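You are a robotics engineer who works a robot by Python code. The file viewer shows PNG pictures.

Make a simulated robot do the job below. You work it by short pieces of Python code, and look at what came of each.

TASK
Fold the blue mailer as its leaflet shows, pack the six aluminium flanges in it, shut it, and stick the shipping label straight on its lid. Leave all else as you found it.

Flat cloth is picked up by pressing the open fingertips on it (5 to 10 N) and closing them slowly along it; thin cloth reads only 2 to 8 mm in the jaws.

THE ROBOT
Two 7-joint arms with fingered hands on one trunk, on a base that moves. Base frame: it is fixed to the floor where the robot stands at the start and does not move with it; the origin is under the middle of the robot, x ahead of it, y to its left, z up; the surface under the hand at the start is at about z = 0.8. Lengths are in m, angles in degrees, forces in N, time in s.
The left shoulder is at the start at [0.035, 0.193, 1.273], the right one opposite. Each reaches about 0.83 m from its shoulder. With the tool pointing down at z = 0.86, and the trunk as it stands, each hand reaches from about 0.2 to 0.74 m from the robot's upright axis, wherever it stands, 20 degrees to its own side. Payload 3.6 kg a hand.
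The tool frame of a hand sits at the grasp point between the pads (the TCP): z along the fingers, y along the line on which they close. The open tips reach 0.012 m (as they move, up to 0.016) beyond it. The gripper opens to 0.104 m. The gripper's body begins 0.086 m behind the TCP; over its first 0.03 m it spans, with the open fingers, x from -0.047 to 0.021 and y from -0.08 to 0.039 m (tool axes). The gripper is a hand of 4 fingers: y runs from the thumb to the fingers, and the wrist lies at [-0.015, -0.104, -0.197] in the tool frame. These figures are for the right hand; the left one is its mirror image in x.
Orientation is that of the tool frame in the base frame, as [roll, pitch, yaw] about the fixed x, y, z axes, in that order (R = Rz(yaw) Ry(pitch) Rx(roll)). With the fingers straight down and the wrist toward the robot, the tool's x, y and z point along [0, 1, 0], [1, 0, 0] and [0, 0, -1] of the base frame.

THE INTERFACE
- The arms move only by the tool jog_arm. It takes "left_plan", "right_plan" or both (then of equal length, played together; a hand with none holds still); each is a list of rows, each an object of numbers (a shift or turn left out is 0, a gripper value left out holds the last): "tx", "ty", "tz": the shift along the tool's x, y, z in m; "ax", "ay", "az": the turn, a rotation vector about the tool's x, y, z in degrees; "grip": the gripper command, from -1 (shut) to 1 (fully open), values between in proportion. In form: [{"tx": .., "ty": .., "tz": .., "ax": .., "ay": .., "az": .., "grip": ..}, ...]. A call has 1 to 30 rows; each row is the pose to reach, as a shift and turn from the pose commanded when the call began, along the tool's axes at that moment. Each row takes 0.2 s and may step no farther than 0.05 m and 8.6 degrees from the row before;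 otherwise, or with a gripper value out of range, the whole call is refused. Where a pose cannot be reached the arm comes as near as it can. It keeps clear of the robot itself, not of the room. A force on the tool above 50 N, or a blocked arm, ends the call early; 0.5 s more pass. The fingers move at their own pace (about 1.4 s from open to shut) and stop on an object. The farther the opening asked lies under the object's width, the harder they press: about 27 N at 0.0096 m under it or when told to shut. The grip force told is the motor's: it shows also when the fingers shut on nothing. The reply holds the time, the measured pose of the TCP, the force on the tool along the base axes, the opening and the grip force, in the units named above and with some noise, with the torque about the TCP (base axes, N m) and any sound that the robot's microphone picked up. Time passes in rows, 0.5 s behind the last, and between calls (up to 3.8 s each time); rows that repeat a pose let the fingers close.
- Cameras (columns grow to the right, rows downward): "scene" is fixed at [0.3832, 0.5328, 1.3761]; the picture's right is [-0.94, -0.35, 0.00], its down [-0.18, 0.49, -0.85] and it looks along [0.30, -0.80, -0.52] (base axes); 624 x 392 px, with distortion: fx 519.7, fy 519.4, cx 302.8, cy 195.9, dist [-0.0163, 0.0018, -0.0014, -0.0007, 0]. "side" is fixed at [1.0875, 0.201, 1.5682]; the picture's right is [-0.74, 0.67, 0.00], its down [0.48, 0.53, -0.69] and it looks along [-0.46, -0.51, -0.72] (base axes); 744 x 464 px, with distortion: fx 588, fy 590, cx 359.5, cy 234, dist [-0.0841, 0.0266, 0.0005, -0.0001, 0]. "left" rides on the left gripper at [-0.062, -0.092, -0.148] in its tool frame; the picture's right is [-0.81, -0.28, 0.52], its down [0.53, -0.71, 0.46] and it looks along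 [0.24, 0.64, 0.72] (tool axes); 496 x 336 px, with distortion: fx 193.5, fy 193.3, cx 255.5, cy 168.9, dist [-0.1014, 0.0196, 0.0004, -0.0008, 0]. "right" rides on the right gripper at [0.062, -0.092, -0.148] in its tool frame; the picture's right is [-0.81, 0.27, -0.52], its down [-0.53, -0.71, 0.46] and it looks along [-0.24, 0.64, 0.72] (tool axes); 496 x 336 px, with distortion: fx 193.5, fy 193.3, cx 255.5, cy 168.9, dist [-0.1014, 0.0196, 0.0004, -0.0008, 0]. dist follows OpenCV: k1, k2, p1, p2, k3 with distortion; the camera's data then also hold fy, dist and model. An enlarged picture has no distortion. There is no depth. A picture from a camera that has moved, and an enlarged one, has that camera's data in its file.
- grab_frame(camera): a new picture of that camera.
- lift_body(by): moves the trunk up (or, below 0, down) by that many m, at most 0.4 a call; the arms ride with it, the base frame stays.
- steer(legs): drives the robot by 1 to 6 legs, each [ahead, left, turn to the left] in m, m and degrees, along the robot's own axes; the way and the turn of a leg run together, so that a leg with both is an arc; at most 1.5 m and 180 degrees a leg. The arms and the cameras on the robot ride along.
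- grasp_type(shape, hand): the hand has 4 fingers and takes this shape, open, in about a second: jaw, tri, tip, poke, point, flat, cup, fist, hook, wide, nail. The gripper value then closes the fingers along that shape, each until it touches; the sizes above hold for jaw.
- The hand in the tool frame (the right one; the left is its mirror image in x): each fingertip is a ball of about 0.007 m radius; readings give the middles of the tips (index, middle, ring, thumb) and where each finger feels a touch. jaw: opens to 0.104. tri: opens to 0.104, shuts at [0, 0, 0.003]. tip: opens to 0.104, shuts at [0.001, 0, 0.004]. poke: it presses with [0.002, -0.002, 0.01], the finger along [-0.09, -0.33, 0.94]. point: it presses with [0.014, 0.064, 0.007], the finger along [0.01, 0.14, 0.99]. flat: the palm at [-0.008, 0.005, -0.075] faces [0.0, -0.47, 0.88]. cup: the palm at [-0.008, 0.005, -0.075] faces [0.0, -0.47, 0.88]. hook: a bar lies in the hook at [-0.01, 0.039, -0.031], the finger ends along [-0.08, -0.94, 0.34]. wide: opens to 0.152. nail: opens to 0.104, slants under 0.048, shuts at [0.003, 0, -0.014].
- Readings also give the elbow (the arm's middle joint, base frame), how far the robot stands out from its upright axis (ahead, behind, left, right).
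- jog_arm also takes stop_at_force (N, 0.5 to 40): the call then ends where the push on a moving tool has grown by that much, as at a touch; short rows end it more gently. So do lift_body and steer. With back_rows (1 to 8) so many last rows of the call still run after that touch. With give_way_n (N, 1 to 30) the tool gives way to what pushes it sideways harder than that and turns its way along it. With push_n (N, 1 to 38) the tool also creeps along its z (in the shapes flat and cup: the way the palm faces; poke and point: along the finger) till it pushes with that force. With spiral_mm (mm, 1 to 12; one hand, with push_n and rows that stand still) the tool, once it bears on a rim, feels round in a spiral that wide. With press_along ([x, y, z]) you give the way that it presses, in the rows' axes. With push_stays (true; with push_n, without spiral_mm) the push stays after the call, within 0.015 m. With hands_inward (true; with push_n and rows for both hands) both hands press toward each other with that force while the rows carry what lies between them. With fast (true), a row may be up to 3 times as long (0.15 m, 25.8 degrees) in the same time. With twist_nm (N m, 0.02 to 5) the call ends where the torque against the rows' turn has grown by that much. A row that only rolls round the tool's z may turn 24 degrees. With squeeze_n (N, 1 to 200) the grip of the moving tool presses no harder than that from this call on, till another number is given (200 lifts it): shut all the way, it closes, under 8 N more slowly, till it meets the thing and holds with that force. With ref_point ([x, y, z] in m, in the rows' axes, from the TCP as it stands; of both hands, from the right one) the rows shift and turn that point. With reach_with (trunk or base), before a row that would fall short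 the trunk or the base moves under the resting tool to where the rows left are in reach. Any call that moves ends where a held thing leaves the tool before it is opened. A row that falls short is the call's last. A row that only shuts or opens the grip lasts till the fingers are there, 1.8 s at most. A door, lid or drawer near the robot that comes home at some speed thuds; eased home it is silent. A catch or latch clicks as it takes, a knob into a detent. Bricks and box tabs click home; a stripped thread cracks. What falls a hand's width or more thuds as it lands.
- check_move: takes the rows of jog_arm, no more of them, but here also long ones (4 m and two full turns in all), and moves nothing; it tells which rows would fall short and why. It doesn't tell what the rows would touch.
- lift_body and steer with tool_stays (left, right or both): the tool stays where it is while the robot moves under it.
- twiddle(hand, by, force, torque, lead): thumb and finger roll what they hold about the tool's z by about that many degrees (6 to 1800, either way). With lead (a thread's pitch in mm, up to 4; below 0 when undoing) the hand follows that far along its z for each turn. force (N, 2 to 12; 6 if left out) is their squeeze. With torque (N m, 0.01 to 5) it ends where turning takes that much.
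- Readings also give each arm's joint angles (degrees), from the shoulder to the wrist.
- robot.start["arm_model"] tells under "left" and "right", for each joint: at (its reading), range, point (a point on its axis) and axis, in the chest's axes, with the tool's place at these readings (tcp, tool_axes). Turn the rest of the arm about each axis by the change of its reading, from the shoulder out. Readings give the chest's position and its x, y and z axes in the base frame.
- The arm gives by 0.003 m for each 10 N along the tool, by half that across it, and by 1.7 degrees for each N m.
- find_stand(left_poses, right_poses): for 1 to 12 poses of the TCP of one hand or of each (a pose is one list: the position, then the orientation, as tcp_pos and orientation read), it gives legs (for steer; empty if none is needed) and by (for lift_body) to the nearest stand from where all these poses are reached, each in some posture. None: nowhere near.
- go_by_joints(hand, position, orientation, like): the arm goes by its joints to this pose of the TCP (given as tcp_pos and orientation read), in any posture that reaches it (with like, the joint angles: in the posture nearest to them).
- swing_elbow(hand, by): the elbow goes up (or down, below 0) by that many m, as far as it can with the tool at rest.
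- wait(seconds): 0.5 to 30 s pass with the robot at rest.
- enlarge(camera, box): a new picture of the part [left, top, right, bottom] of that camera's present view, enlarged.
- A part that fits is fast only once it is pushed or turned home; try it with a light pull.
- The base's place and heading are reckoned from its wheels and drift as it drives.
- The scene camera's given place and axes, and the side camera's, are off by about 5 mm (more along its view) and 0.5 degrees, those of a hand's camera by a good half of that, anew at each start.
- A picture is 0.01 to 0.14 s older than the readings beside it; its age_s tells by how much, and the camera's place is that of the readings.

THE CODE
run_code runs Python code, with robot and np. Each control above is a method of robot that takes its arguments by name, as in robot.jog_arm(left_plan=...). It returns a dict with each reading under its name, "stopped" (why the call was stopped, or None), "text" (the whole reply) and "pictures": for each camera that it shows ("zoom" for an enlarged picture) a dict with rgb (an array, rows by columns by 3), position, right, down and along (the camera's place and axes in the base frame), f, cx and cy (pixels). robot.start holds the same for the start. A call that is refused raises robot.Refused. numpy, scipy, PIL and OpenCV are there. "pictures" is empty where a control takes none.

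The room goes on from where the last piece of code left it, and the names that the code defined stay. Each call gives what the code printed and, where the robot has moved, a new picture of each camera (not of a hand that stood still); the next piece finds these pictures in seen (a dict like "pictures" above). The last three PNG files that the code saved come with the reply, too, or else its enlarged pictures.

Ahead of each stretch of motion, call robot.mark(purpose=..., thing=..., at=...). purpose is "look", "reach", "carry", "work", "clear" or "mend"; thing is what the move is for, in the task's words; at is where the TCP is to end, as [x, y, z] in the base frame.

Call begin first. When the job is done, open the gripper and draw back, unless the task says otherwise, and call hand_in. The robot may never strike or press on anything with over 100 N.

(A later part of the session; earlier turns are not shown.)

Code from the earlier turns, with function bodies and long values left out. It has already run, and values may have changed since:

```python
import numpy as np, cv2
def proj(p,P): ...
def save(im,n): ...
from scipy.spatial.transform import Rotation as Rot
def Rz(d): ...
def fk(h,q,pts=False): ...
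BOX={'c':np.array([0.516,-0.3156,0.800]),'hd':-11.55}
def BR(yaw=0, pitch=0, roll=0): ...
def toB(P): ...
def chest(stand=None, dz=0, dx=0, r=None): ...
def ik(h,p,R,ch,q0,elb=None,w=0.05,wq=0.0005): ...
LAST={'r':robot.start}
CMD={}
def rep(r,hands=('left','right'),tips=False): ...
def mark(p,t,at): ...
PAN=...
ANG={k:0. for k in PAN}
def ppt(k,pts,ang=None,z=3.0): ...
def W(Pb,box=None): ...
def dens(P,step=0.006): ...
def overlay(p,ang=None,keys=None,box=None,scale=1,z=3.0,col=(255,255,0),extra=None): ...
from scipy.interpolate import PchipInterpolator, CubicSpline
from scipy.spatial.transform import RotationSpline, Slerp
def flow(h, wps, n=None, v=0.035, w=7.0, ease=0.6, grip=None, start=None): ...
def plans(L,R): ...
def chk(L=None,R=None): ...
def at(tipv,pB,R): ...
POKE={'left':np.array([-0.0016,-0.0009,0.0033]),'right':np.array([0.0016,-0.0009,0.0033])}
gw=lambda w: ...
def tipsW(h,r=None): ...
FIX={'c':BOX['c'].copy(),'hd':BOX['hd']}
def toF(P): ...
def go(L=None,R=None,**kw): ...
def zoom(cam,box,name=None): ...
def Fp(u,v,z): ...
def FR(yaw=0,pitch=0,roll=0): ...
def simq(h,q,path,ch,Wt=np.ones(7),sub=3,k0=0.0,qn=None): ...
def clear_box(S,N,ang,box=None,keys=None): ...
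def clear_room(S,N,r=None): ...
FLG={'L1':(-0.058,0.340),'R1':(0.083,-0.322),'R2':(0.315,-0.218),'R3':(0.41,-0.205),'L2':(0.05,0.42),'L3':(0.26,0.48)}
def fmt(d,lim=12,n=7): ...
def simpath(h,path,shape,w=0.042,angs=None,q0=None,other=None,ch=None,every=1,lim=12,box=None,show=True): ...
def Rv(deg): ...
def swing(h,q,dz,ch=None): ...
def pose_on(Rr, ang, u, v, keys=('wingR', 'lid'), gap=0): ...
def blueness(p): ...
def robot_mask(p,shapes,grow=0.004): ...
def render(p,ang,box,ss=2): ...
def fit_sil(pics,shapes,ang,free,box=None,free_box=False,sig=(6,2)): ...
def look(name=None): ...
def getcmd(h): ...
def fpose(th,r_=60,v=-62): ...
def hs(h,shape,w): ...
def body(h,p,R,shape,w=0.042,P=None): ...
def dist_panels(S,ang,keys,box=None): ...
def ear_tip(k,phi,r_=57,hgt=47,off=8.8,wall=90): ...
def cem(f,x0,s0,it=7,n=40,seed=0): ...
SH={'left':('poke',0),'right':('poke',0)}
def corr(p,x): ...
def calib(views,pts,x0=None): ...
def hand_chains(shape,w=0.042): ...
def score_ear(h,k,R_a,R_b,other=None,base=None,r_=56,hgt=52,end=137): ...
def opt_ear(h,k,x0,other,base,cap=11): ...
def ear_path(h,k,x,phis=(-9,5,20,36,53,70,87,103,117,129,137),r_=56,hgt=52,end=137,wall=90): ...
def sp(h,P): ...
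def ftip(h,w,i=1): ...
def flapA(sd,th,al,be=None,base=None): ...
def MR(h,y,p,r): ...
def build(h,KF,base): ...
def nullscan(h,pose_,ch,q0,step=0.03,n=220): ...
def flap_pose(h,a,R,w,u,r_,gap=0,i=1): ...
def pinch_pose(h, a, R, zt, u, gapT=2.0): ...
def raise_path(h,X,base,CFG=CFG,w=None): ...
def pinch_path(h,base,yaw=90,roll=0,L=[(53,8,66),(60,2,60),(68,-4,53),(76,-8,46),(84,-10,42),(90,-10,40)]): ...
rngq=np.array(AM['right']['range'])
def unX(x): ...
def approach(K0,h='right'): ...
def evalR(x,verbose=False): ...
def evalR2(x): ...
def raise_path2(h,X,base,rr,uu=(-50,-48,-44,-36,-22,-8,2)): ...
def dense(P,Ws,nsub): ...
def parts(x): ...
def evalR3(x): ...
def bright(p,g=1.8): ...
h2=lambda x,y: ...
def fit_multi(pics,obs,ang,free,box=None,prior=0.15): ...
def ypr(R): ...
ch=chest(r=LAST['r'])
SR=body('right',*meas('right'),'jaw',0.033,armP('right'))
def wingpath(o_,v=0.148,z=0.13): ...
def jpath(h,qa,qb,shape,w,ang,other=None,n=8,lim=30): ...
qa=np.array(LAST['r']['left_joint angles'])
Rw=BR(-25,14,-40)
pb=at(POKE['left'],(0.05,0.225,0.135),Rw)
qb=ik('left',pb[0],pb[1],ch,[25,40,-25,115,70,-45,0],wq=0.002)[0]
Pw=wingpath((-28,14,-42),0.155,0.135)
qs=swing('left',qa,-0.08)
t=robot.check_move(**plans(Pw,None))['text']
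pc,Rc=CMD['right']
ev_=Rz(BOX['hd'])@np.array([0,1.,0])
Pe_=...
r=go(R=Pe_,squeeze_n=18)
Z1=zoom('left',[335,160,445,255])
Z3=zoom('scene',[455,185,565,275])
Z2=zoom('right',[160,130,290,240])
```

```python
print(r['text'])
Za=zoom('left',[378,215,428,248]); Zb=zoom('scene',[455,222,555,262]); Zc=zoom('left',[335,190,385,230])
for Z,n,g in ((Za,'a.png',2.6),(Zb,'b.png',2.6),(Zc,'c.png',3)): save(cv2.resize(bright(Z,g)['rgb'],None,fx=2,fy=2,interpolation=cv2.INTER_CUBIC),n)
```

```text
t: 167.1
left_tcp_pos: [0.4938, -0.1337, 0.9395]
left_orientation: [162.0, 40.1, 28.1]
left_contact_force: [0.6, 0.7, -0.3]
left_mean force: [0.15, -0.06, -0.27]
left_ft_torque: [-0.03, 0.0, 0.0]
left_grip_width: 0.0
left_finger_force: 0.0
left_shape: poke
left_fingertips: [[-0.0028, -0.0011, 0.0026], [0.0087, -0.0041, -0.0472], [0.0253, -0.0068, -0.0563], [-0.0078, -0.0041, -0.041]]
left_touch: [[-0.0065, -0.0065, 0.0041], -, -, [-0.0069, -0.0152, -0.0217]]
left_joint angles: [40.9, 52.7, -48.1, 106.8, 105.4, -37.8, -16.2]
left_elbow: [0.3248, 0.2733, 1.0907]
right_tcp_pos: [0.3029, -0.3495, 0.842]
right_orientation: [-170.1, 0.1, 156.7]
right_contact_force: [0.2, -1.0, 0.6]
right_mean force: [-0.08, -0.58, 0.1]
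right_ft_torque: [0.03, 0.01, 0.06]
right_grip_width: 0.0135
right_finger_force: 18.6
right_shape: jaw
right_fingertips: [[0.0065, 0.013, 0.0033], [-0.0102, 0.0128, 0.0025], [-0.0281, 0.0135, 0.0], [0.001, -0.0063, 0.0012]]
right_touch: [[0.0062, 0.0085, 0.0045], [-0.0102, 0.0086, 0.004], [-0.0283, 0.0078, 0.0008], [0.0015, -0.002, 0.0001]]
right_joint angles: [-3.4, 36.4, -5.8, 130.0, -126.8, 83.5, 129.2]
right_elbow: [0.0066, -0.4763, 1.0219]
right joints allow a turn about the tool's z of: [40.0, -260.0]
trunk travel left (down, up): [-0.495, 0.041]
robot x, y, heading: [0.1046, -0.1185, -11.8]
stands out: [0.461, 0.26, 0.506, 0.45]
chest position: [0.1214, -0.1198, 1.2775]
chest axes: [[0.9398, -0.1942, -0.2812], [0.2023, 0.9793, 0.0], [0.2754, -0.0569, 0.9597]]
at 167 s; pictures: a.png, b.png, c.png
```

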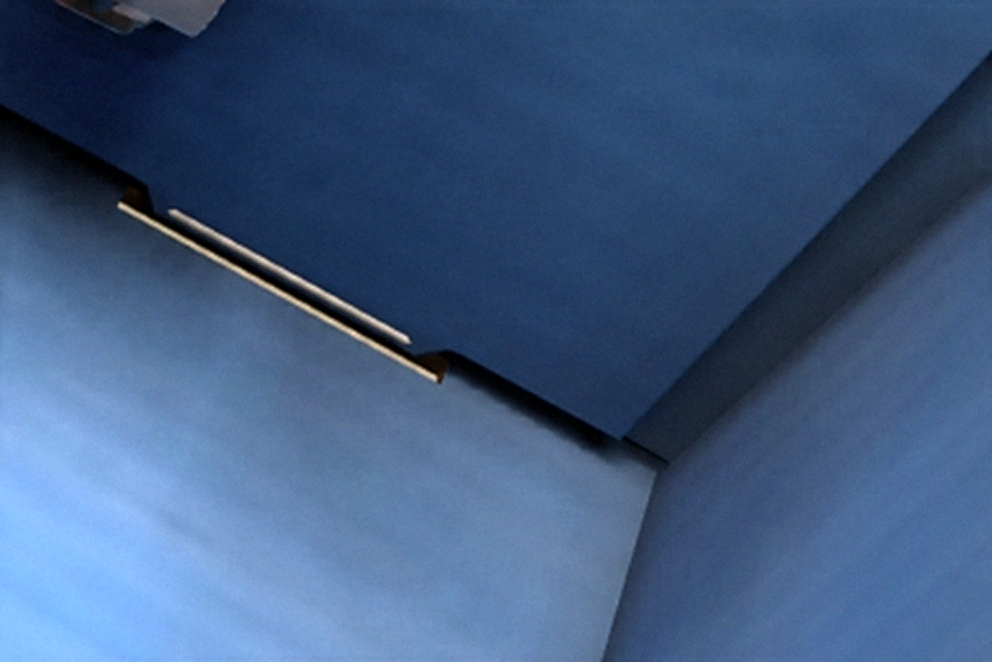

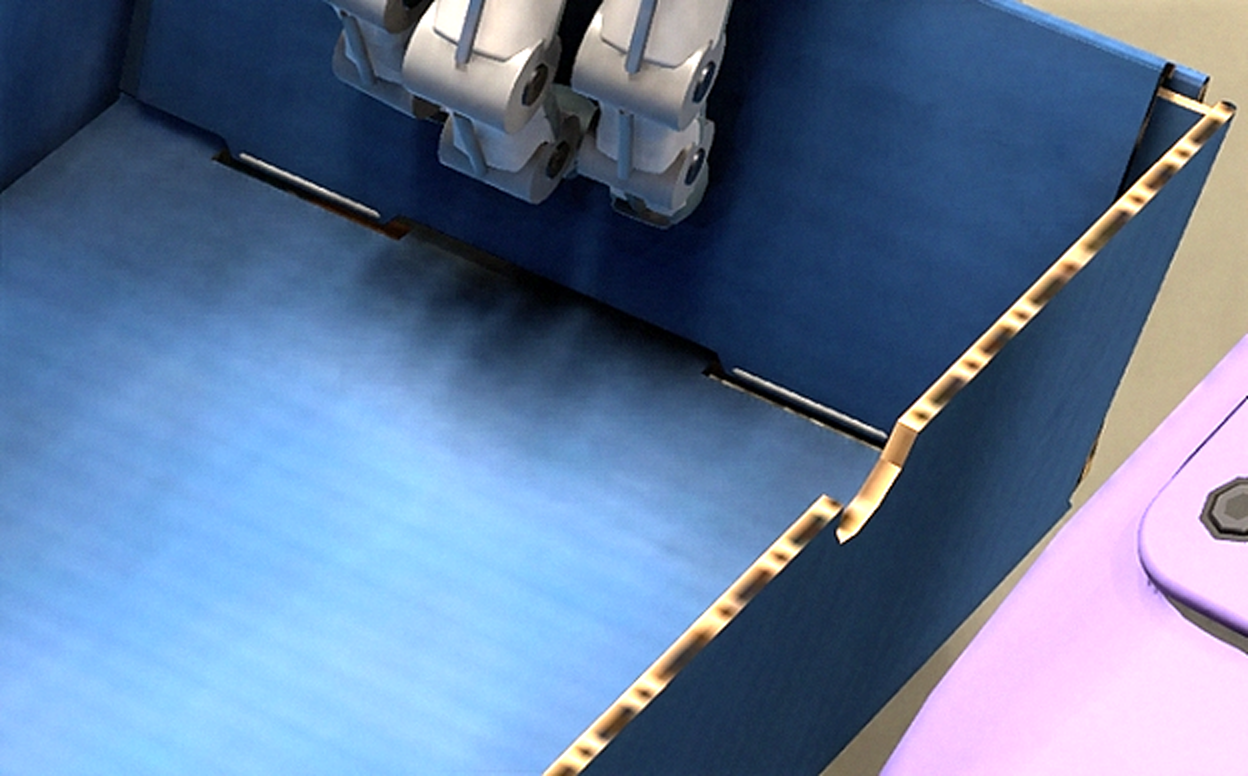

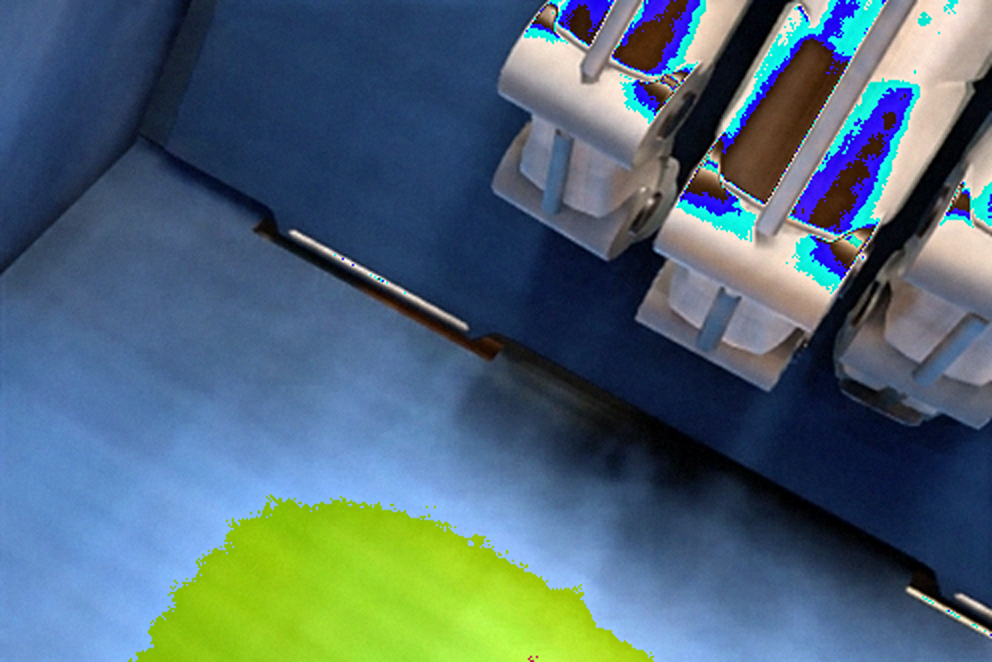

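```python
Za2=zoom('left',[412,195,452,225]); Zb2=zoom('scene',[530,203,570,233]); Zc2=zoom('right',[178,138,218,168])
for Z,n,g in ((Za2,'a.png',2.6),(Zb2,'b.png',2.6),(Zc2,'c.png',2.6)): save(cv2.resize(bright(Z,g)['rgb'],None,fx=2,fy=2,interpolation=cv2.INTER_CUBIC),n); print(Z['f'])
```

```text
1849.0
6685.4
2094.4
at 167 s; pictures: a.png, b.png, c.png
```

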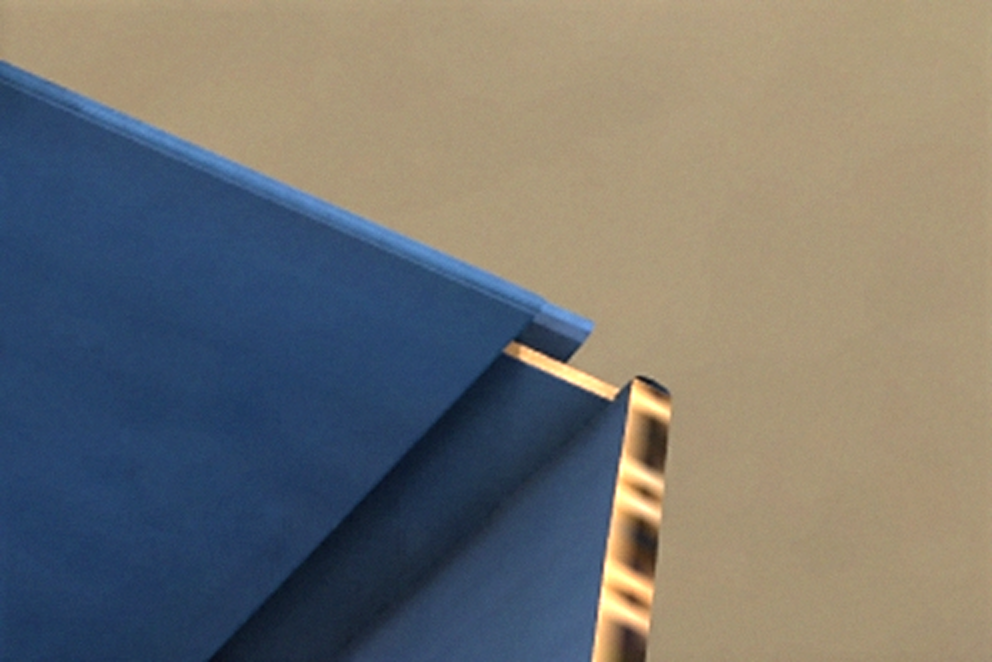

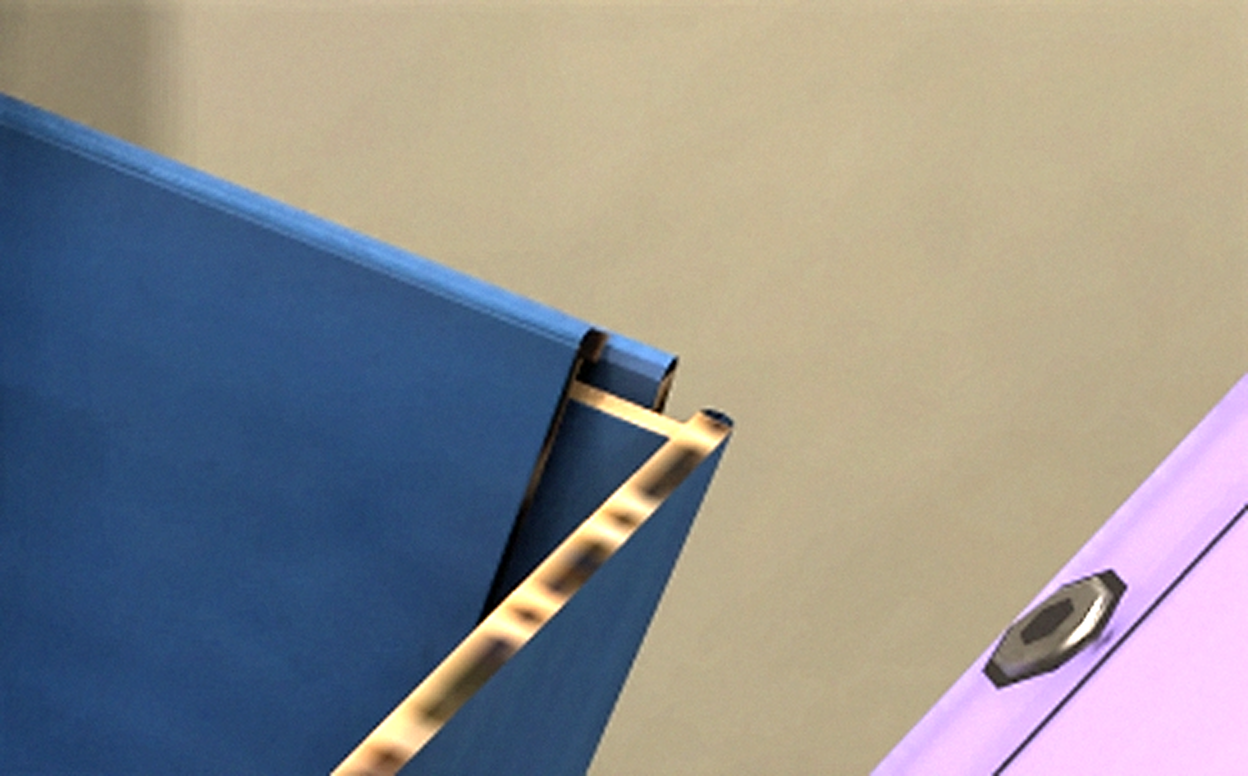

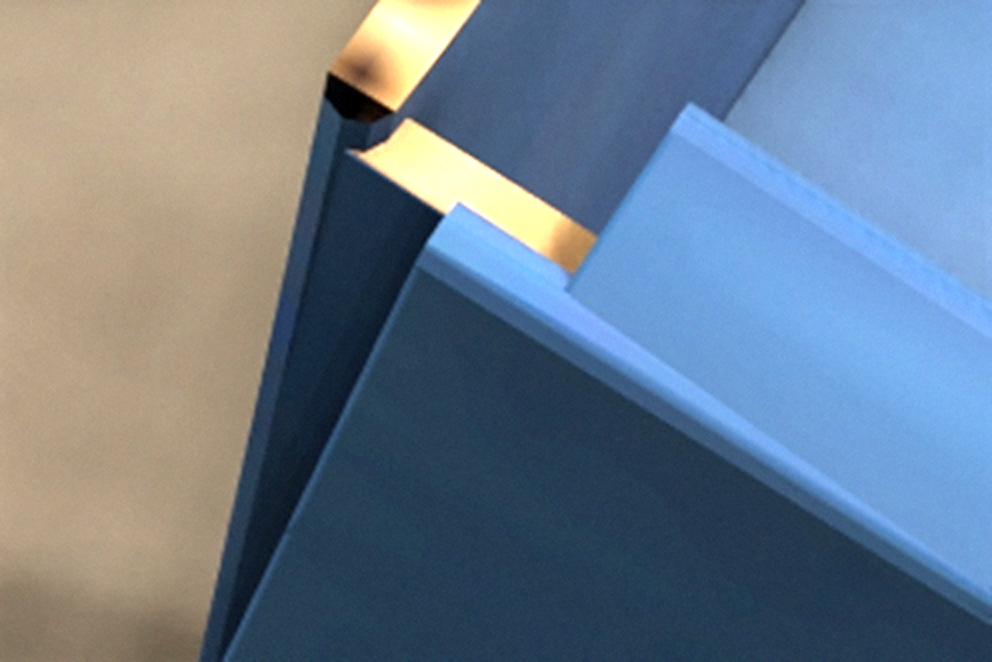

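```python
ANG.update(sideR=90,spR=68,inR=112,front=85,back=90,lid=0)
a,b=look(); A2,B2=fit_sil([a],SH,ANG,['back','lid'],free_box=True)
T=tipsW('right'); print('tips in B2',((T-B2['c'])@Rz(B2['hd'])*1000).round(1))
save(overlay(a,A2,box=B2),'a.png')
# flanges from the side camera
def flange(cam,P0,half=22):
    p=robot.grab_frame(camera=cam)['pictures'][cam]; uv=proj(p,np.array([P0]))[0]
    Z=zoom(cam,[uv[0]-half*1.6,uv[1]-half,uv[0]+half*1.6,uv[1]+half]); return Z
Zf=flange('side',Fp(*FLG['L1'],0.008),26); print(Zf['rgb'].shape)
im=Zf['rgb'].copy(); t=np.linspace(0,2*np.pi,90)
for u,v in proj(Zf,np.array([Fp(FLG['L1'][0]+0.0275*np.cos(x),FLG['L1'][1]+0.0275*np.sin(x),0.008) for x in t])): cv2.circle(im,(int(u),int(v)),1,(255,0,0),-1)
save(im,'b.png')
```

```text
sil {'back': 91.9, 'lid': -2.0} box [-176.3   42.2    0. ] -13.01
tips in B2 [[ -13.5 -104.2   36.5]
 [   3.2 -104.3   37.4]
 [  21.1 -103.2   39.7]
 [  -8.1 -122.9   41.9]]
(462, 744, 3)
at 167 s; pictures: a.png, b.png
```

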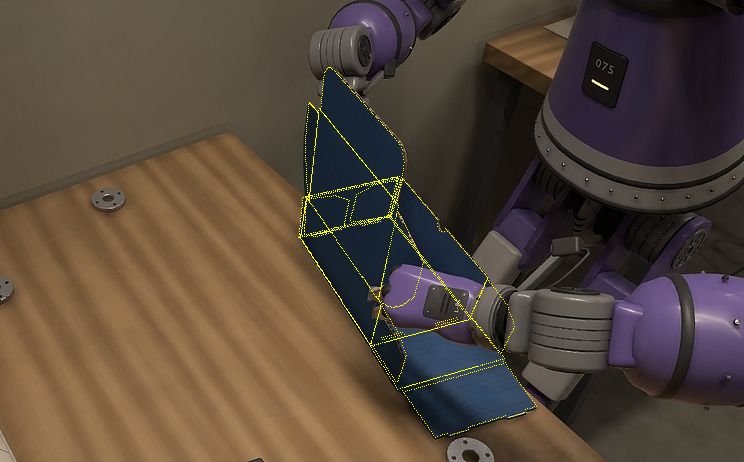

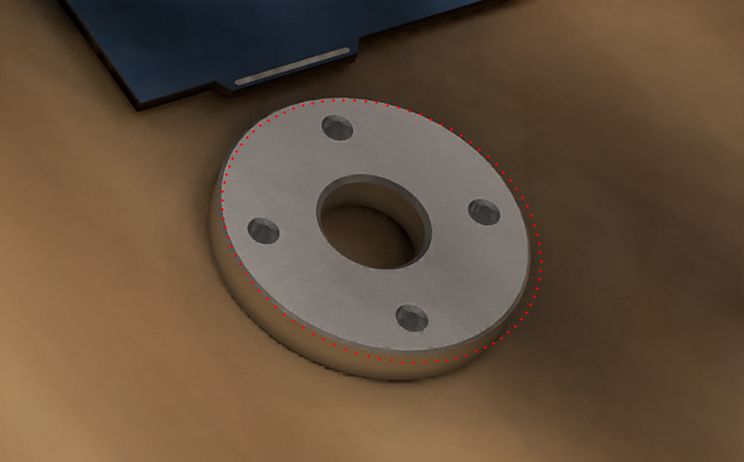

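```python
BOX.update(B2); BOX['c']=BOX['c']+Rz(BOX['hd'])@np.array([0,0.0015,0]); print(getcmd('right'),getcmd('left'))
BOX0=dict(BOX); BOX1={'c':Fp(-0.152,0.180,0),'hd':FIX['hd']+13}
def carry_path(h,B0,B1,n,lead=0.0,start=None,dz=0):
    p0,R0_=start or CMD[h]; g=(p0-B0['c'])@Rz(B0['hd']); p1=B1['c']+Rz(B1['hd'])@g; out=[];bs=[]
    for k in range(1,n+1):
        x=k/n; s=0.35*x+0.65*(3*x*x-2*x**3); t=s+lead*s*(1-s)
        hd=B0['hd']+(B1['hd']-B0['hd'])*t; p=p0+(p1-p0)*s
        out.append((p+np.array([0,0,dz]),Rz(hd-B0['hd'])@R0_)); bs.append({'c':p-Rz(hd)@g,'hd':hd})
    return out,bs
def inbox(B,f,*a,**k):
    old=dict(BOX); BOX.update(B)
    try: return f(*a,**k)
    finally: BOX.update(old)
RC,BS=carry_path('right',BOX0,BOX1,12,lead=0.9)
ch=chest(r=LAST['r']); oR=simq('right',LAST['r']['right_joint angles'],RC,ch)
def box_pts(ang,B,keys=None): return np.vstack([W(dens(ppt(k,PAN[k][3],ang,0),0.004),B) for k in (keys or PAN)])
def flange_gap(ang,B):
    Q=toF(box_pts(ang,B)); Q=Q[Q[:,2]<0.014]; return {n:round((np.hypot(Q[:,0]-u,Q[:,1]-v).min()-0.0275)*1000) for n,(u,v) in FLG.items() if np.hypot(Q[:,0]-u,Q[:,1]-v).min()<0.08}
for (q,P,e),B in zip(oR,BS): print(q.round(0),(toF(P[3])*1000).round(0),(toF(B['c'])*1000).round(0),round(B['hd']-FIX['hd'],1),flange_gap(ANG,B))
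SR1=body('right',RC[-1][0],RC[-1][1],'jaw',0.008,oR[-1][1])
def sep(A,B): return (np.linalg.norm(A[0][:,None,:3]-B[0][None,:,:3],axis=2)-A[0][:,None,3]-B[0][None,:,3]).min()*1000
def press_eval(o_,u):
    R=BR(*o_); p,_=at(POKE['left'],(u,-0.113,0.089),R); q,e1,e2,P=ik('left',p,R,ch,[30,33,-68,125,33,-52,-10]); S,N=body('left',p,R,'poke',0,P)
    m_=np.linalg.norm(S[:,:3]-(p+R@POKE['left']),axis=1)>0.015; ax=R@np.array([0.049,-0.337,0.94])
    return round(sep((S,N),SR1)),round(dist_panels(S[m_],ANG,['front','spR','inR','sideR','lid']).min()),(ax@Rz(BOX['hd'])).round(2),q.round(0),round(e1,3)
for o_ in [(-90,19,10),(-90,19,20),(-70,22,5),(-70,25,15),(-50,25,0),(-50,25,-10),(-60,28,5)]:
    print(o_,inbox(BOX1,press_eval,o_,-0.060))
```

```text
[-0.0703 -0.6254 -0.594 ] [ 1.0055 -1.0633 -1.3379]
[  -1.   36.   -8.  129. -127.   85.  129.] [-469. -249.  221.] [-177.   50.    0.] -11.0 {'L1': 3}
[   1.   36.  -10.  129. -127.   86.  127.] [-457. -246.  217.] [-178.   60.    0.] -8.0 {'L1': -7}
[   5.   35.  -13.  127. -127.   88.  126.] [-442. -241.  212.] [-179.   73.    0.] -4.5 {'L1': 1}
[   9.   34.  -17.  126. -127.   89.  125.] [-426. -235.  207.] [-179.   86.    0.] -0.8 {'L1': 18}
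[  13.   32.  -20.  124. -127.   91.  123.] [-409. -226.  201.] [-178.  100.    0.] 2.7 {'L1': 31}
[  16.   30.  -23.  122. -128.   93.  122.] [-393. -216.  196.] [-176.  115.    0.] 5.8 {'L1': 37}
[  19.   28.  -26.  120. -128.   94.  121.] [-377. -206.  193.] [-173.  129.    0.] 8.4 {'L1': 38}
[  22.   26.  -28.  117. -129.   95.  121.] [-363. -195.  190.] [-169.  143.    0.] 10.4 {'L1': 38}
[  24.   24.  -30.  115. -129.   96.  120.] [-352. -184.  187.] [-164.  155.    0.] 11.7 {'L1': 35}
[  26.   22.  -31.  114. -130.   96.  120.] [-343. -175.  186.] [-159.  166.    0.] 12.5 {'L1': 30}
[  27.   21.  -32.  112. -131.   96.  120.] [-336. -168.  185.] [-155.  174.    0.] 12.8 {'L1': 25}
[  28.   20.  -33.  111. -131.   96.  120.] [-332. -163.  185.] [-152.  180.    0.] 13.0 {'L1': 22}
(-90, 19, 10) (5, 15, array([ 0.21,  0.02, -0.98]), array([ 25.,  36., -60., 132.,  22., -46.,  -7.]), np.float64(0.0))
(-90, 19, 20) (12, 14, array([ 0.37,  0.04, -0.93]), array([ 17.,  33., -59., 134.,   4., -46.,  -8.]), np.float64(0.0))
(-70, 22, 5) (-2, 15, array([ 0.14,  0.01, -0.99]), array([  7.,  28., -50., 134.,   2., -47.,   4.]), np.float64(0.0))
(-70, 25, 15) (5, 15, array([ 0.3 ,  0.03, -0.95]), array([ -3.,  22., -48., 133., -14., -41.,  -1.]), np.float64(0.0))
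(-50, 25, 0) (-6, 15, array([ 0.1 , -0.04, -0.99]), array([-12.,  13., -41., 133., -16., -41.,   7.]), np.float64(0.0))
(-50, 25, -10) (-12, 15, array([-0.03, -0.14, -0.99]), array([ -7.,  19., -39., 133.,   2., -40.,   7.]), np.float64(0.0))
(-60, 28, 5) (-2, 15, array([ 0.18, -0.06, -0.98]), array([ -9.,  18., -42., 132.,  -9., -36.,  -0.]), np.float64(0.0))
at 167 s; pictures: scene, side
```

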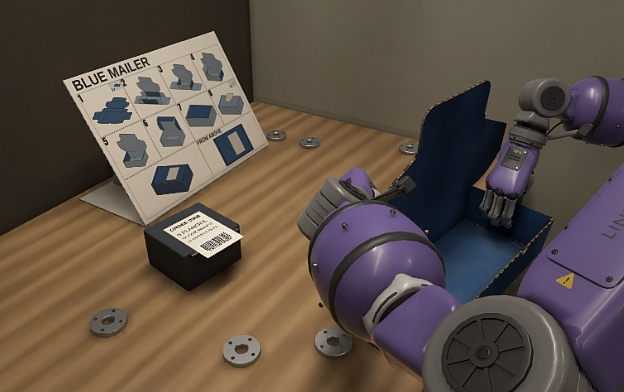

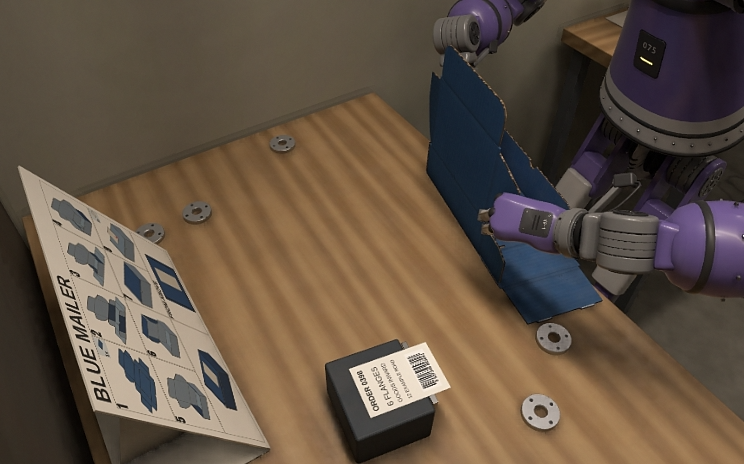

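```python
def carry_wp(h,B0,wps,nsub,start=None):
    # wps: (grip point u,v in FIX, heading rel FIX, dz)
    p0,R0_=start or CMD[h]; g=(p0-B0['c'])@Rz(B0['hd']); f0=toF(p0)
    K=np.array([[f0[0],f0[1],B0['hd']-FIX['hd'],0]]+list(wps)); t=np.r_[0,np.cumsum(nsub)]; I=PchipInterpolator(t,K); out=[];bs=[]
    for k in range(1,t[-1]+1):
        x=k/t[-1]; u,v,hd,dz=I((0.6*x+0.4*(3*x*x-2*x**3))*t[-1]); hd+=FIX['hd']; p=Fp(u,v,f0[2])
        out.append((p+np.array([0,0,dz]),Rz(hd-B0['hd'])@R0_)); bs.append({'c':p-Rz(hd)@g,'hd':hd})
    return out,bs
f0=toF(CMD['right'][0]); g=(CMD['right'][0]-BOX0['c'])@Rz(BOX0['hd']); f1=toF(BOX1['c']+Rz(BOX1['hd'])@g); print(f0,f1)
RC,BS=carry_wp('right',BOX0,[(f0[0],f0[1]-0.003,-5,0),(f0[0]+0.02,f0[1]+0.025,4,0),(f1[0],f1[1],13,0)],[3,3,6])
oR=simq('right',LAST['r']['right_joint angles'],RC,ch)
for (q,P,e),B in zip(oR,BS): print(q.round(0),(toF(B['c'])*1000).round(0),round(B['hd']-FIX['hd'],1),flange_gap(ANG,B))
SR1=body('right',RC[-1][0],RC[-1][1],'jaw',0.008,oR[-1][1])
def sepn(A,B):
    D=np.linalg.norm(A[0][:,None,:3]-B[0][None,:,:3],axis=2)-A[0][:,None,3]-B[0][None,:,3]; j=np.unravel_index(D.argmin(),D.shape); return round(D.min()*1000),str(A[1][j[0]]),str(B[1][j[1]])
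def press_eval(o_,u):
    R=BR(*o_); p,_=at(POKE['left'],(u,-0.113,0.089),R); q,e1,e2,P=ik('left',p,R,ch,[30,33,-68,125,33,-52,-10]); S,N=body('left',p,R,'poke',0,P)
    m_=np.linalg.norm(S[:,:3]-(p+R@POKE['left']),axis=1)>0.015; ax=R@np.array([0.049,-0.337,0.94])
    return sepn((S,N),SR1),round(dist_panels(S[m_],ANG,['front','spR','inR','sideR','lid']).min()),(ax@Rz(BOX['hd'])).round(2),q.round(0),round(e1,3)
for o_ in [(-90,19,15),(-100,19,12),(-110,19,12),(-110,19,20),(-125,15,12),(-100,25,15)]:
    print(o_,inbox(BOX1,press_eval,o_,-0.064))
```

```text
[-0.2094 -0.0703  0.0414] [-0.1321  0.0629  0.0414]
[  -3.   37.   -6.  130. -126.   84.  128.] [-180.   43.    0.] -11.2 {'L1': 10}
[  -2.   38.   -7.  129. -125.   84.  126.] [-184.   43.    0.] -9.0 {'L1': 12}
[  -1.   38.   -7.  129. -124.   85.  124.] [-190.   44.    0.] -6.3 {'L1': 16}
[   0.   39.   -9.  128. -123.   86.  122.] [-195.   47.    0.] -3.0 {'L1': 29}
[   5.   38.  -12.  126. -123.   88.  121.] [-194.   58.    0.] 0.8 {'L1': 42}
[   9.   36.  -16.  125. -123.   90.  120.] [-191.   73.    0.] 4.0 {'L1': 52}
[  13.   34.  -20.  123. -124.   92.  119.] [-186.   89.    0.] 6.4 {}
[  17.   31.  -23.  121. -126.   93.  119.] [-180.  107.    0.] 8.6 {'L1': 52}
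[  20.   29.  -26.  119. -127.   94.  119.] [-174.  126.    0.] 10.4 {'L1': 46}
[  24.   26.  -29.  116. -128.   95.  120.] [-166.  146.    0.] 11.7 {'L1': 40}
[  26.   23.  -31.  114. -130.   96.  120.] [-159.  164.    0.] 12.5 {'L1': 31}
[  28.   20.  -33.  111. -131.   96.  121.] [-152.  180.    0.] 13.0 {'L1': 22}
(-90, 19, 15) ((13, 'ring1', 'palm'), 15, array([ 0.29,  0.03, -0.96]), array([ 20.,  34., -60., 133.,  12., -46.,  -7.]), np.float64(0.0))
(-100, 19, 12) ((10, 'ring2', 'palm'), 15, array([ 0.24, -0.02, -0.97]), array([ 32.,  39., -65., 130.,  33., -41., -16.]), np.float64(0.0))
(-110, 19, 12) ((9, 'ring2', 'palm'), 15, array([ 0.24, -0.06, -0.97]), array([ 41.,  40., -69., 126.,  51., -39., -30.]), np.float64(0.0))
(-110, 19, 20) ((15, 'ring2', 'palm'), 14, array([ 0.36, -0.09, -0.93]), array([ 37.,  41., -70., 129.,  35., -36., -25.]), np.float64(0.0))
(-125, 15, 12) ((8, 'ring2', 'palm'), 15, array([ 0.25, -0.07, -0.97]), array([ 44.,  36., -65., 121.,  69., -52., -52.]), np.float64(0.0))
(-100, 25, 15) ((11, 'ring1', 'palm'), 15, array([ 0.27, -0.12, -0.95]), array([ 29.,  42., -65., 129.,  30., -30., -17.]), np.float64(0.0))
at 167 s; pictures: none, as the robot has not moved
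```

```python
Rp=inbox(BOX1,BR,-90,19,15); Rl0=CMD['left'][1]; sl=Slerp([0,1],Rot.from_matrix([Rl0,Rp])); S_=lambda t: sl(t).as_matrix()
def atB(B,tipv,pB,R): return inbox(B,at,tipv,pB,R)
PK_=POKE['left']
Lw=[atB(BOX0,PK_,(0.098,0.195,0.137),S_(0.05)),atB(BOX0,PK_,(0.055,0.238,0.135),S_(0.2)),atB(BOX0,PK_,(-0.04,0.215,0.135),S_(0.5)),atB(BOX1,PK_,(-0.052,-0.04,0.128),S_(0.88)),atB(BOX1,PK_,(-0.064,-0.108,0.108),Rp),atB(BOX1,PK_,(-0.064,-0.113,0.098),Rp)]
LC=flow('left',Lw,v=0.033); n=len(LC); print(n)
pad=n-len(RC)-1; RC2=[CMD['right']]*pad+RC+[RC[-1]]; BS2=[BOX0]*pad+BS+[BS[-1]]
oL=simq('left',LAST['r']['left_joint angles'],LC,ch); oR=simq('right',LAST['r']['right_joint angles'],RC2,ch)
for i in range(n):
    A=body('left',LC[i][0],LC[i][1],'poke',0,oL[i][1]); B_=body('right',RC2[i][0],RC2[i][1],'jaw',0.008,oR[i][1]); d=clear_box(*A,ANG,BS2[i]); d.update(clear_room(*A))
    print(i,oL[i][0].round(0),round(oL[i][2]*1000),(toF(LC[i][0])*1000).round(0),fmt(d,25,3),sepn(A,B_))
chk(LC,RC2);
```

```text
15
0 [ 42.  52. -47. 104. 108. -40. -20.] 0 [-45. 188. 138.] wingL/index2:8 wingL/thumb3:14 wingL/thumb2:14 (239, 'index2', 'ring0')
1 [ 42.  53. -45. 101. 111. -43. -24.] 0 [-35. 205. 139.] wingL/index2:19 (259, 'index2', 'ring0')
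2 [ 40.  55. -42. 101. 113. -44. -29.] 0 [-39. 228. 138.]  (278, 'index2', 'ring0')
3 [ 34.  61. -39. 104. 117. -44. -36.] 0 [-56. 257. 137.]  (297, 'index2', 'ring0')
4 [ 29.  65. -37. 110. 118. -40. -42.] 0 [-79. 267. 137.]  (299, 'index2', 'ring0')
5 [ 20.  73. -34. 119. 118. -31. -47.] 0 [-119.  268.  138.]  (286, 'index2', 'ring0')
6 [ 11.  80. -33. 128. 118. -21. -54.] 0 [-157.  265.  138.] wingL/middle0:12 wingL/middle1:12 wingL/index1:21 (262, 'index0', 'ring0')
7 [ 11.  82. -38. 134. 105. -14. -49.] 0 [-177.  253.  138.] wingL/ring1:2 wingL/ring0:2 wingL/middle0:16 (231, 'middle0', 'ring0')
8 [ 13.  76. -42. 139.  62. -17. -15.] 0 [-187.  218.  137.] wingL/ring1:19 wingL/ring0:19 wingL/palm:21 (179, 'middle0', 'ring0')
9 [ 11.  62. -40. 143.  43. -31.  -8.] 0 [-191.  175.  135.]  (120, 'middle0', 'middle0')
10 [ 12.  51. -43. 143.  32. -42.  -9.] 0 [-193.  137.  132.]  (71, 'middle0', 'palm')
11 [ 14.  43. -47. 142.  25. -47. -10.] 0 [-193.  106.  128.]  (32, 'index2', 'index0')
12 [ 15.  36. -50. 140.  20. -51. -12.] 0 [-191.   79.  121.]  (13, 'ring0', 'palm')
13 [ 15.  33. -53. 137.  17. -51. -14.] 0 [-190.   63.  113.] spR/index2:22 inR/index2:23 (12, 'ring0', 'palm')
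14 [ 15.  31. -54. 135.  16. -49. -14.] 0 [-188.   56.  102.] spR/index2:10 inR/index2:11 sideR/index2:14 (12, 'ring0', 'palm')
CHECK: every row is in reach
left fingertips at the last pose, as now bent (base frame): [[0.344, -0.23, 0.897], [0.341, -0.21, 0.945], [0.354, -0.203, 0.956], [0.328, -0.214, 0.936]]
right fingertips at the last pose, as now bent (base frame): [[0.396, -0.22, 0.836], [0.412, -0.22, 0.836], [0.43, -0.218, 0.839], [0.402, -0.24, 0.842]]
at 167 s; pictures: scene, side
```

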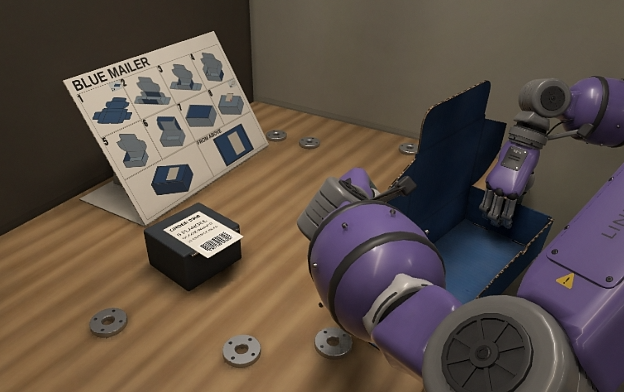

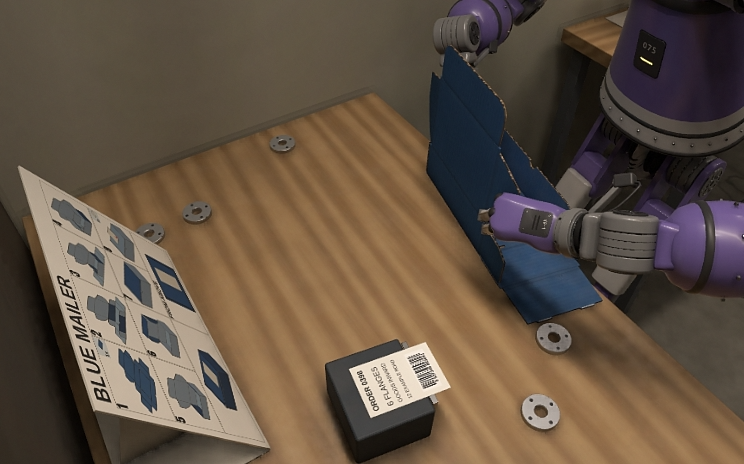

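```python
Lw=[atB(BOX0,PK_,(0.098,0.195,0.137),S_(0.05)),atB(BOX0,PK_,(0.055,0.236,0.135),S_(0.2)),atB(BOX0,PK_,(-0.06,0.205,0.13),S_(0.5)),atB(BOX1,PK_,(-0.066,-0.04,0.125),S_(0.9)),atB(BOX1,PK_,(-0.068,-0.104,0.108),Rp),atB(BOX1,PK_,(-0.064,-0.113,0.099),Rp)]
LC=flow('left',Lw,n=18); n=len(LC)
pad=5; RC2=[CMD['right']]*pad+RC+[RC[-1]]; BS2=[BOX0]*pad+BS+[BS[-1]]
oL=simq('left',LAST['r']['left_joint angles'],LC,ch); oR=simq('right',LAST['r']['right_joint angles'],RC2,ch); worst=99
for i in range(1,n):
    A=body('left',LC[i][0],LC[i][1],'poke',0,oL[i][1]); B_=body('right',RC2[i][0],RC2[i][1],'jaw',0.008,oR[i][1]); d=clear_box(*A,ANG,BS2[i]); d.update(clear_room(*A))
    s_=sepn(A,B_); worst=min([worst,s_[0]]+list(d.values())); print(i,oL[i][0].round(0),round(oL[i][2]*1000),fmt(d,25,3),s_)
t=robot.check_move(**plans(LC,RC2))['text'].split('\n')[0]; print(t,worst)
if worst>9 and 'every row' in t:
    mark('carry','mailer',RC2[-1][0])
    r=go(LC,RC2); BOX.update(BOX1)
    rep(r,tips=True)
    a,b=look(); A2,B2=fit_sil([a],SH,ANG,['back','lid'],free_box=True); save(overlay(a,A2,box=B2),'a.png')
```

```text
1 [ 42.  52. -45. 101. 110. -42. -23.] 0 wingL/index2:15 (253, 'index2', 'ring0')
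2 [ 41.  54. -44. 101. 112. -44. -27.] 0 wingL/index2:23 (269, 'index2', 'ring0')
3 [ 38.  57. -41. 103. 115. -44. -32.] 0  (285, 'index2', 'ring0')
4 [ 33.  62. -38. 106. 117. -43. -38.] 0  (298, 'index2', 'ring0')
5 [ 28.  66. -37. 111. 117. -39. -42.] 0  (296, 'index2', 'ring0')
6 [ 20.  72. -35. 119. 117. -32. -46.] 0  (287, 'index2', 'middle0')
7 [ 12.  78. -34. 126. 118. -23. -52.] 0  (277, 'index0', 'middle0')
8 [  5.  82. -34. 132. 118. -15. -58.] 0  (265, 'index0', 'middle0')
9 [  9.  83. -40. 136. 100. -10. -47.] 0  (239, 'middle0', 'middle0')
10 [  7.  77. -40. 141.  55. -15. -11.] 0  (193, 'middle0', 'middle0')
11 [  5.  65. -38. 144.  41. -28.  -7.] 1  (142, 'middle0', 'middle0')
12 [  7.  54. -41. 144.  32. -39.  -9.] 9  (95, 'middle0', 'middle0')
13 [ 10.  46. -45. 144.  26. -45. -11.] 3  (57, 'middle0', 'palm')
14 [ 12.  40. -48. 142.  22. -49. -12.] 0  (30, 'middle0', 'palm')
15 [ 13.  35. -50. 140.  18. -51. -14.] 0  (14, 'ring0', 'palm')
16 [ 14.  32. -52. 137.  16. -51. -15.] 0 spR/index2:20 inR/index2:21 sideR/index2:25 (16, 'ring0', 'palm')
17 [ 14.  31. -53. 135.  16. -50. -15.] 0 spR/index2:11 inR/index2:12 sideR/index2:15 (12, 'ring0', 'palm')
left hand would fall short: row 13, 14 (row 13: joint 4 at its end (1 is at the shoulder); short by 0.035 m and 5.0 degrees; another posture of the arm reaches the last pose; with reach_with the robot looks for a place from which the rows are in reach) 10.548465240708419
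at 167 s; pictures: scene, side
```

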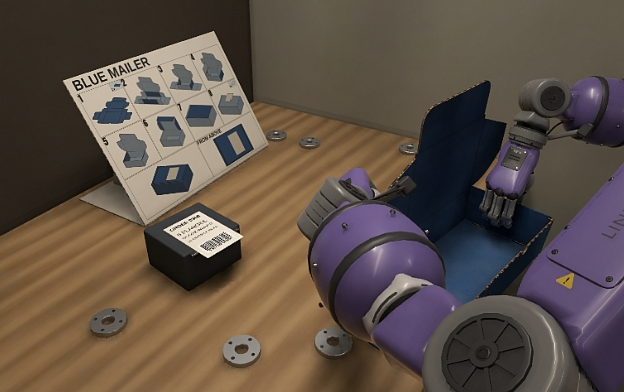

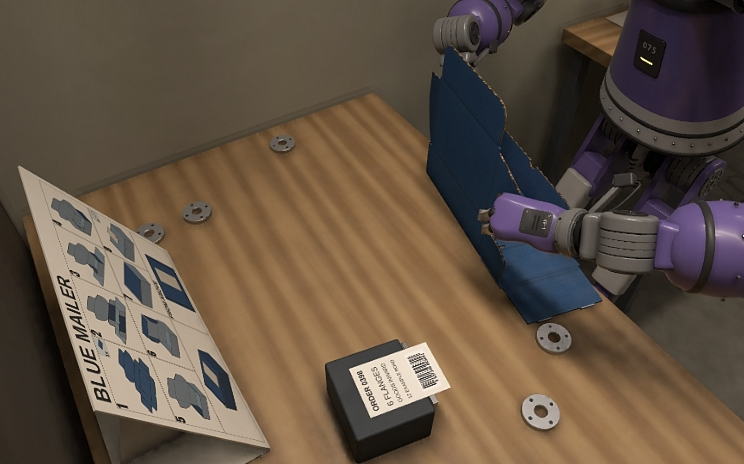

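```python
Lw=[atB(BOX0,PK_,(0.098,0.195,0.133),S_(0.05)),atB(BOX0,PK_,(0.055,0.236,0.122),S_(0.2)),atB(BOX0,PK_,(-0.045,0.205,0.108),FR(-58,26,-14)),atB(BOX1,PK_,(-0.048,-0.045,0.104),FR(-76,27,3)),atB(BOX1,PK_,(-0.066,-0.102,0.103),FR(-77,21,13)),atB(BOX1,PK_,(-0.064,-0.113,0.099),Rp)]
LC=flow('left',Lw,n=18); n=len(LC)
oL=simq('left',LAST['r']['left_joint angles'],LC,ch); worst=99
for i in range(1,n):
    A=body('left',LC[i][0],LC[i][1],'poke',0,oL[i][1]); B_=body('right',RC2[i][0],RC2[i][1],'jaw',0.008,oR[i][1]); d=clear_box(*A,ANG,BS2[i]); d.update(clear_room(*A))
    s_=sepn(A,B_); worst=min([worst,s_[0]]+list(d.values())); print(i,oL[i][0].round(0),round(oL[i][2]*1000),fmt(d,25,3),s_)
t=robot.check_move(**plans(LC,RC2))['text'].split('\n')[0]; print(t,worst)
if worst>9 and 'every row' in t:
    mark('carry','mailer',RC2[-1][0])
    r=go(LC,RC2,quiet=True); BOX.update(BOX1)
    rep(r,tips=True)
    a,b=look(); A2,B2=fit_sil([a],SH,ANG,['back','lid'],free_box=True); save(overlay(a,A2,box=B2),'a.png')
```

```text
1 [ 42.  52. -45. 101. 110. -42. -23.] 0 wingL/index2:15 (252, 'index2', 'ring0')
2 [ 41.  53. -44. 100. 112. -44. -27.] 0 wingL/index2:24 (267, 'index2', 'ring0')
3 [ 38.  56. -42. 101. 114. -44. -32.] 0  (282, 'index2', 'ring0')
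4 [ 33.  60. -39. 103. 117. -43. -39.] 0  (296, 'index2', 'ring0')
5 [ 28.  63. -37. 107. 118. -40. -44.] 0  (295, 'index2', 'ring0')
6 [ 19.  67. -34. 114. 119. -34. -52.] 0  (286, 'index2', 'ring0')
7 [  9.  70. -30. 120. 122. -27. -61.] 0  (275, 'index0', 'middle0')
8 [ -2.  72. -25. 125. 125. -22. -72.] 0  (262, 'index0', 'middle0')
9 [ -2.  72. -27. 127. 121. -20. -73.] 0 wingL/ring1:18 wingL/ring0:18 (237, 'index0', 'middle0')
10 [  8.  70. -39. 130. 106. -17. -63.] 0 wingL/palm:15 wingL/ring1:17 wingL/ring0:17 (191, 'middle0', 'ring0')
11 [ 16.  66. -47. 132.  80. -17. -42.] 0 wingL/palm:22 lid/palm:24 lid/ring1:25 (139, 'middle0', 'middle0')
12 [ 16.  57. -46. 132.  63. -24. -32.] 0  (87, 'middle0', 'middle0')
13 [ 15.  50. -46. 133.  52. -30. -28.] 0  (47, 'middle0', 'middle0')
14 [ 12.  42. -45. 135.  38. -38. -23.] 0  (17, 'middle0', 'palm')
15 [ 10.  36. -46. 136.  29. -45. -22.] 0  (6, 'ring0', 'palm')
16 [ 10.  31. -47. 136.  22. -49. -21.] 0 spR/index2:16 inR/index2:16 sideR/index2:21 (13, 'ring0', 'palm')
17 [ 10.  28. -48. 135.  18. -51. -21.] 0 spR/index2:11 inR/index2:12 sideR/index2:15 (12, 'ring0', 'palm')
every row is in reach 6
at 167 s; pictures: scene, side
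```

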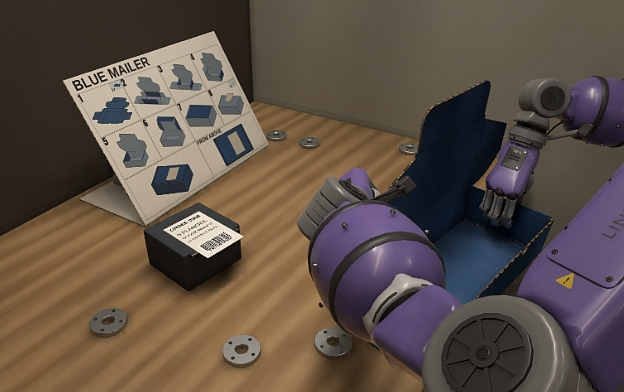

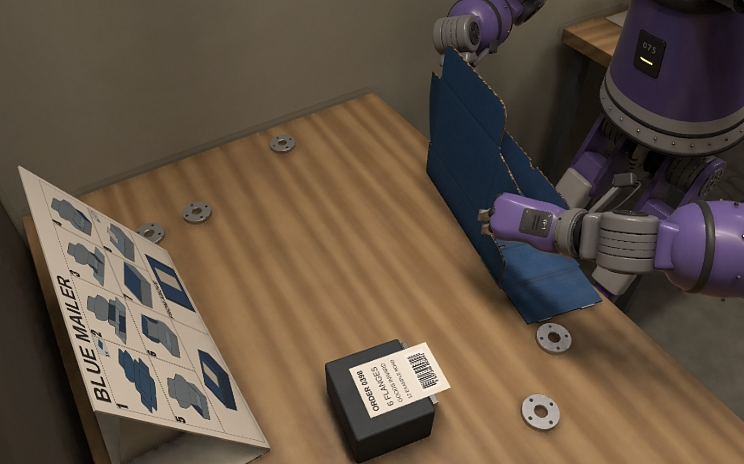

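```python
Lw[3]=atB(BOX1,PK_,(-0.058,-0.045,0.104),FR(-76,26,6)); Lw[4]=atB(BOX1,PK_,(-0.069,-0.100,0.103),FR(-77,21,14))
LC=flow('left',Lw,n=18); n=len(LC)
oL=simq('left',LAST['r']['left_joint angles'],LC,ch); worst=99
for i in range(1,n):
    A=body('left',LC[i][0],LC[i][1],'poke',0,oL[i][1]); B_=body('right',RC2[i][0],RC2[i][1],'jaw',0.008,oR[i][1]); d=clear_box(*A,ANG,BS2[i]); d.update(clear_room(*A))
    s_=sepn(A,B_); worst=min([worst,s_[0]]+list(d.values()))
t=robot.check_move(**plans(LC,RC2))['text'].split('\n')[0]; print(t,worst)
if worst>9 and 'every row' in t:
    mark('carry','mailer',RC2[-1][0])
    r=go(LC,RC2,quiet=True); BOX.update(BOX1)
    rep(r,tips=True)
    a,b=look(); A2,B2=fit_sil([a],SH,ANG,['back','lid'],free_box=True); save(overlay(a,A2,box=B2),'a.png')
```

```text
every row is in reach 10.548465240708419
t 171.3 stopped: None
  left tcpB [ -64.5 -111.5  103.8] F [-0.1  0.   0.3] w 0.0 ff 0.1 elbowB [-0.194  0.317  0.186] q [ 10  28 -48 135  19 -51 -22]
    tipsB [[-65.8, -114.5, 100.6], [-68.2, -92.0, 147.7], [-54.5, -85.2, 159.2], [-80.3, -95.5, 138.7]]
  right tcpB [  -6.7 -119.1   40.9] F [-0.1 -0.5 -0.1] w 0.0117 ff 18.7 elbowB [-0.249 -0.295  0.188] q [  28   20  -33  111 -131   96  121]
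    tipsB [[-11.7, -108.4, 35.9], [4.5, -109.3, 36.4], [20.7, -108.5, 40.2], [-6.2, -127.1, 40.3]]
   | right_touch: [[0.0064, 0.0076, 0.0042], [-0.0114, 0.0063, 0.0032], [-0.0268, 0.0038, -0.0002], [-0.0008, -0.0035, 0.0012]]
   | left joints allow a turn about the tool's z of: [270.0, -10.0]
   | right joints allow a turn about the tool's z of: [50.0, -170.0]
sil {'back': 88.9, 'lid': 0.0} box [-142.6  180.7    0. ] 7.85
at 171 s; pictures: scene, right, left, side, a.png
```

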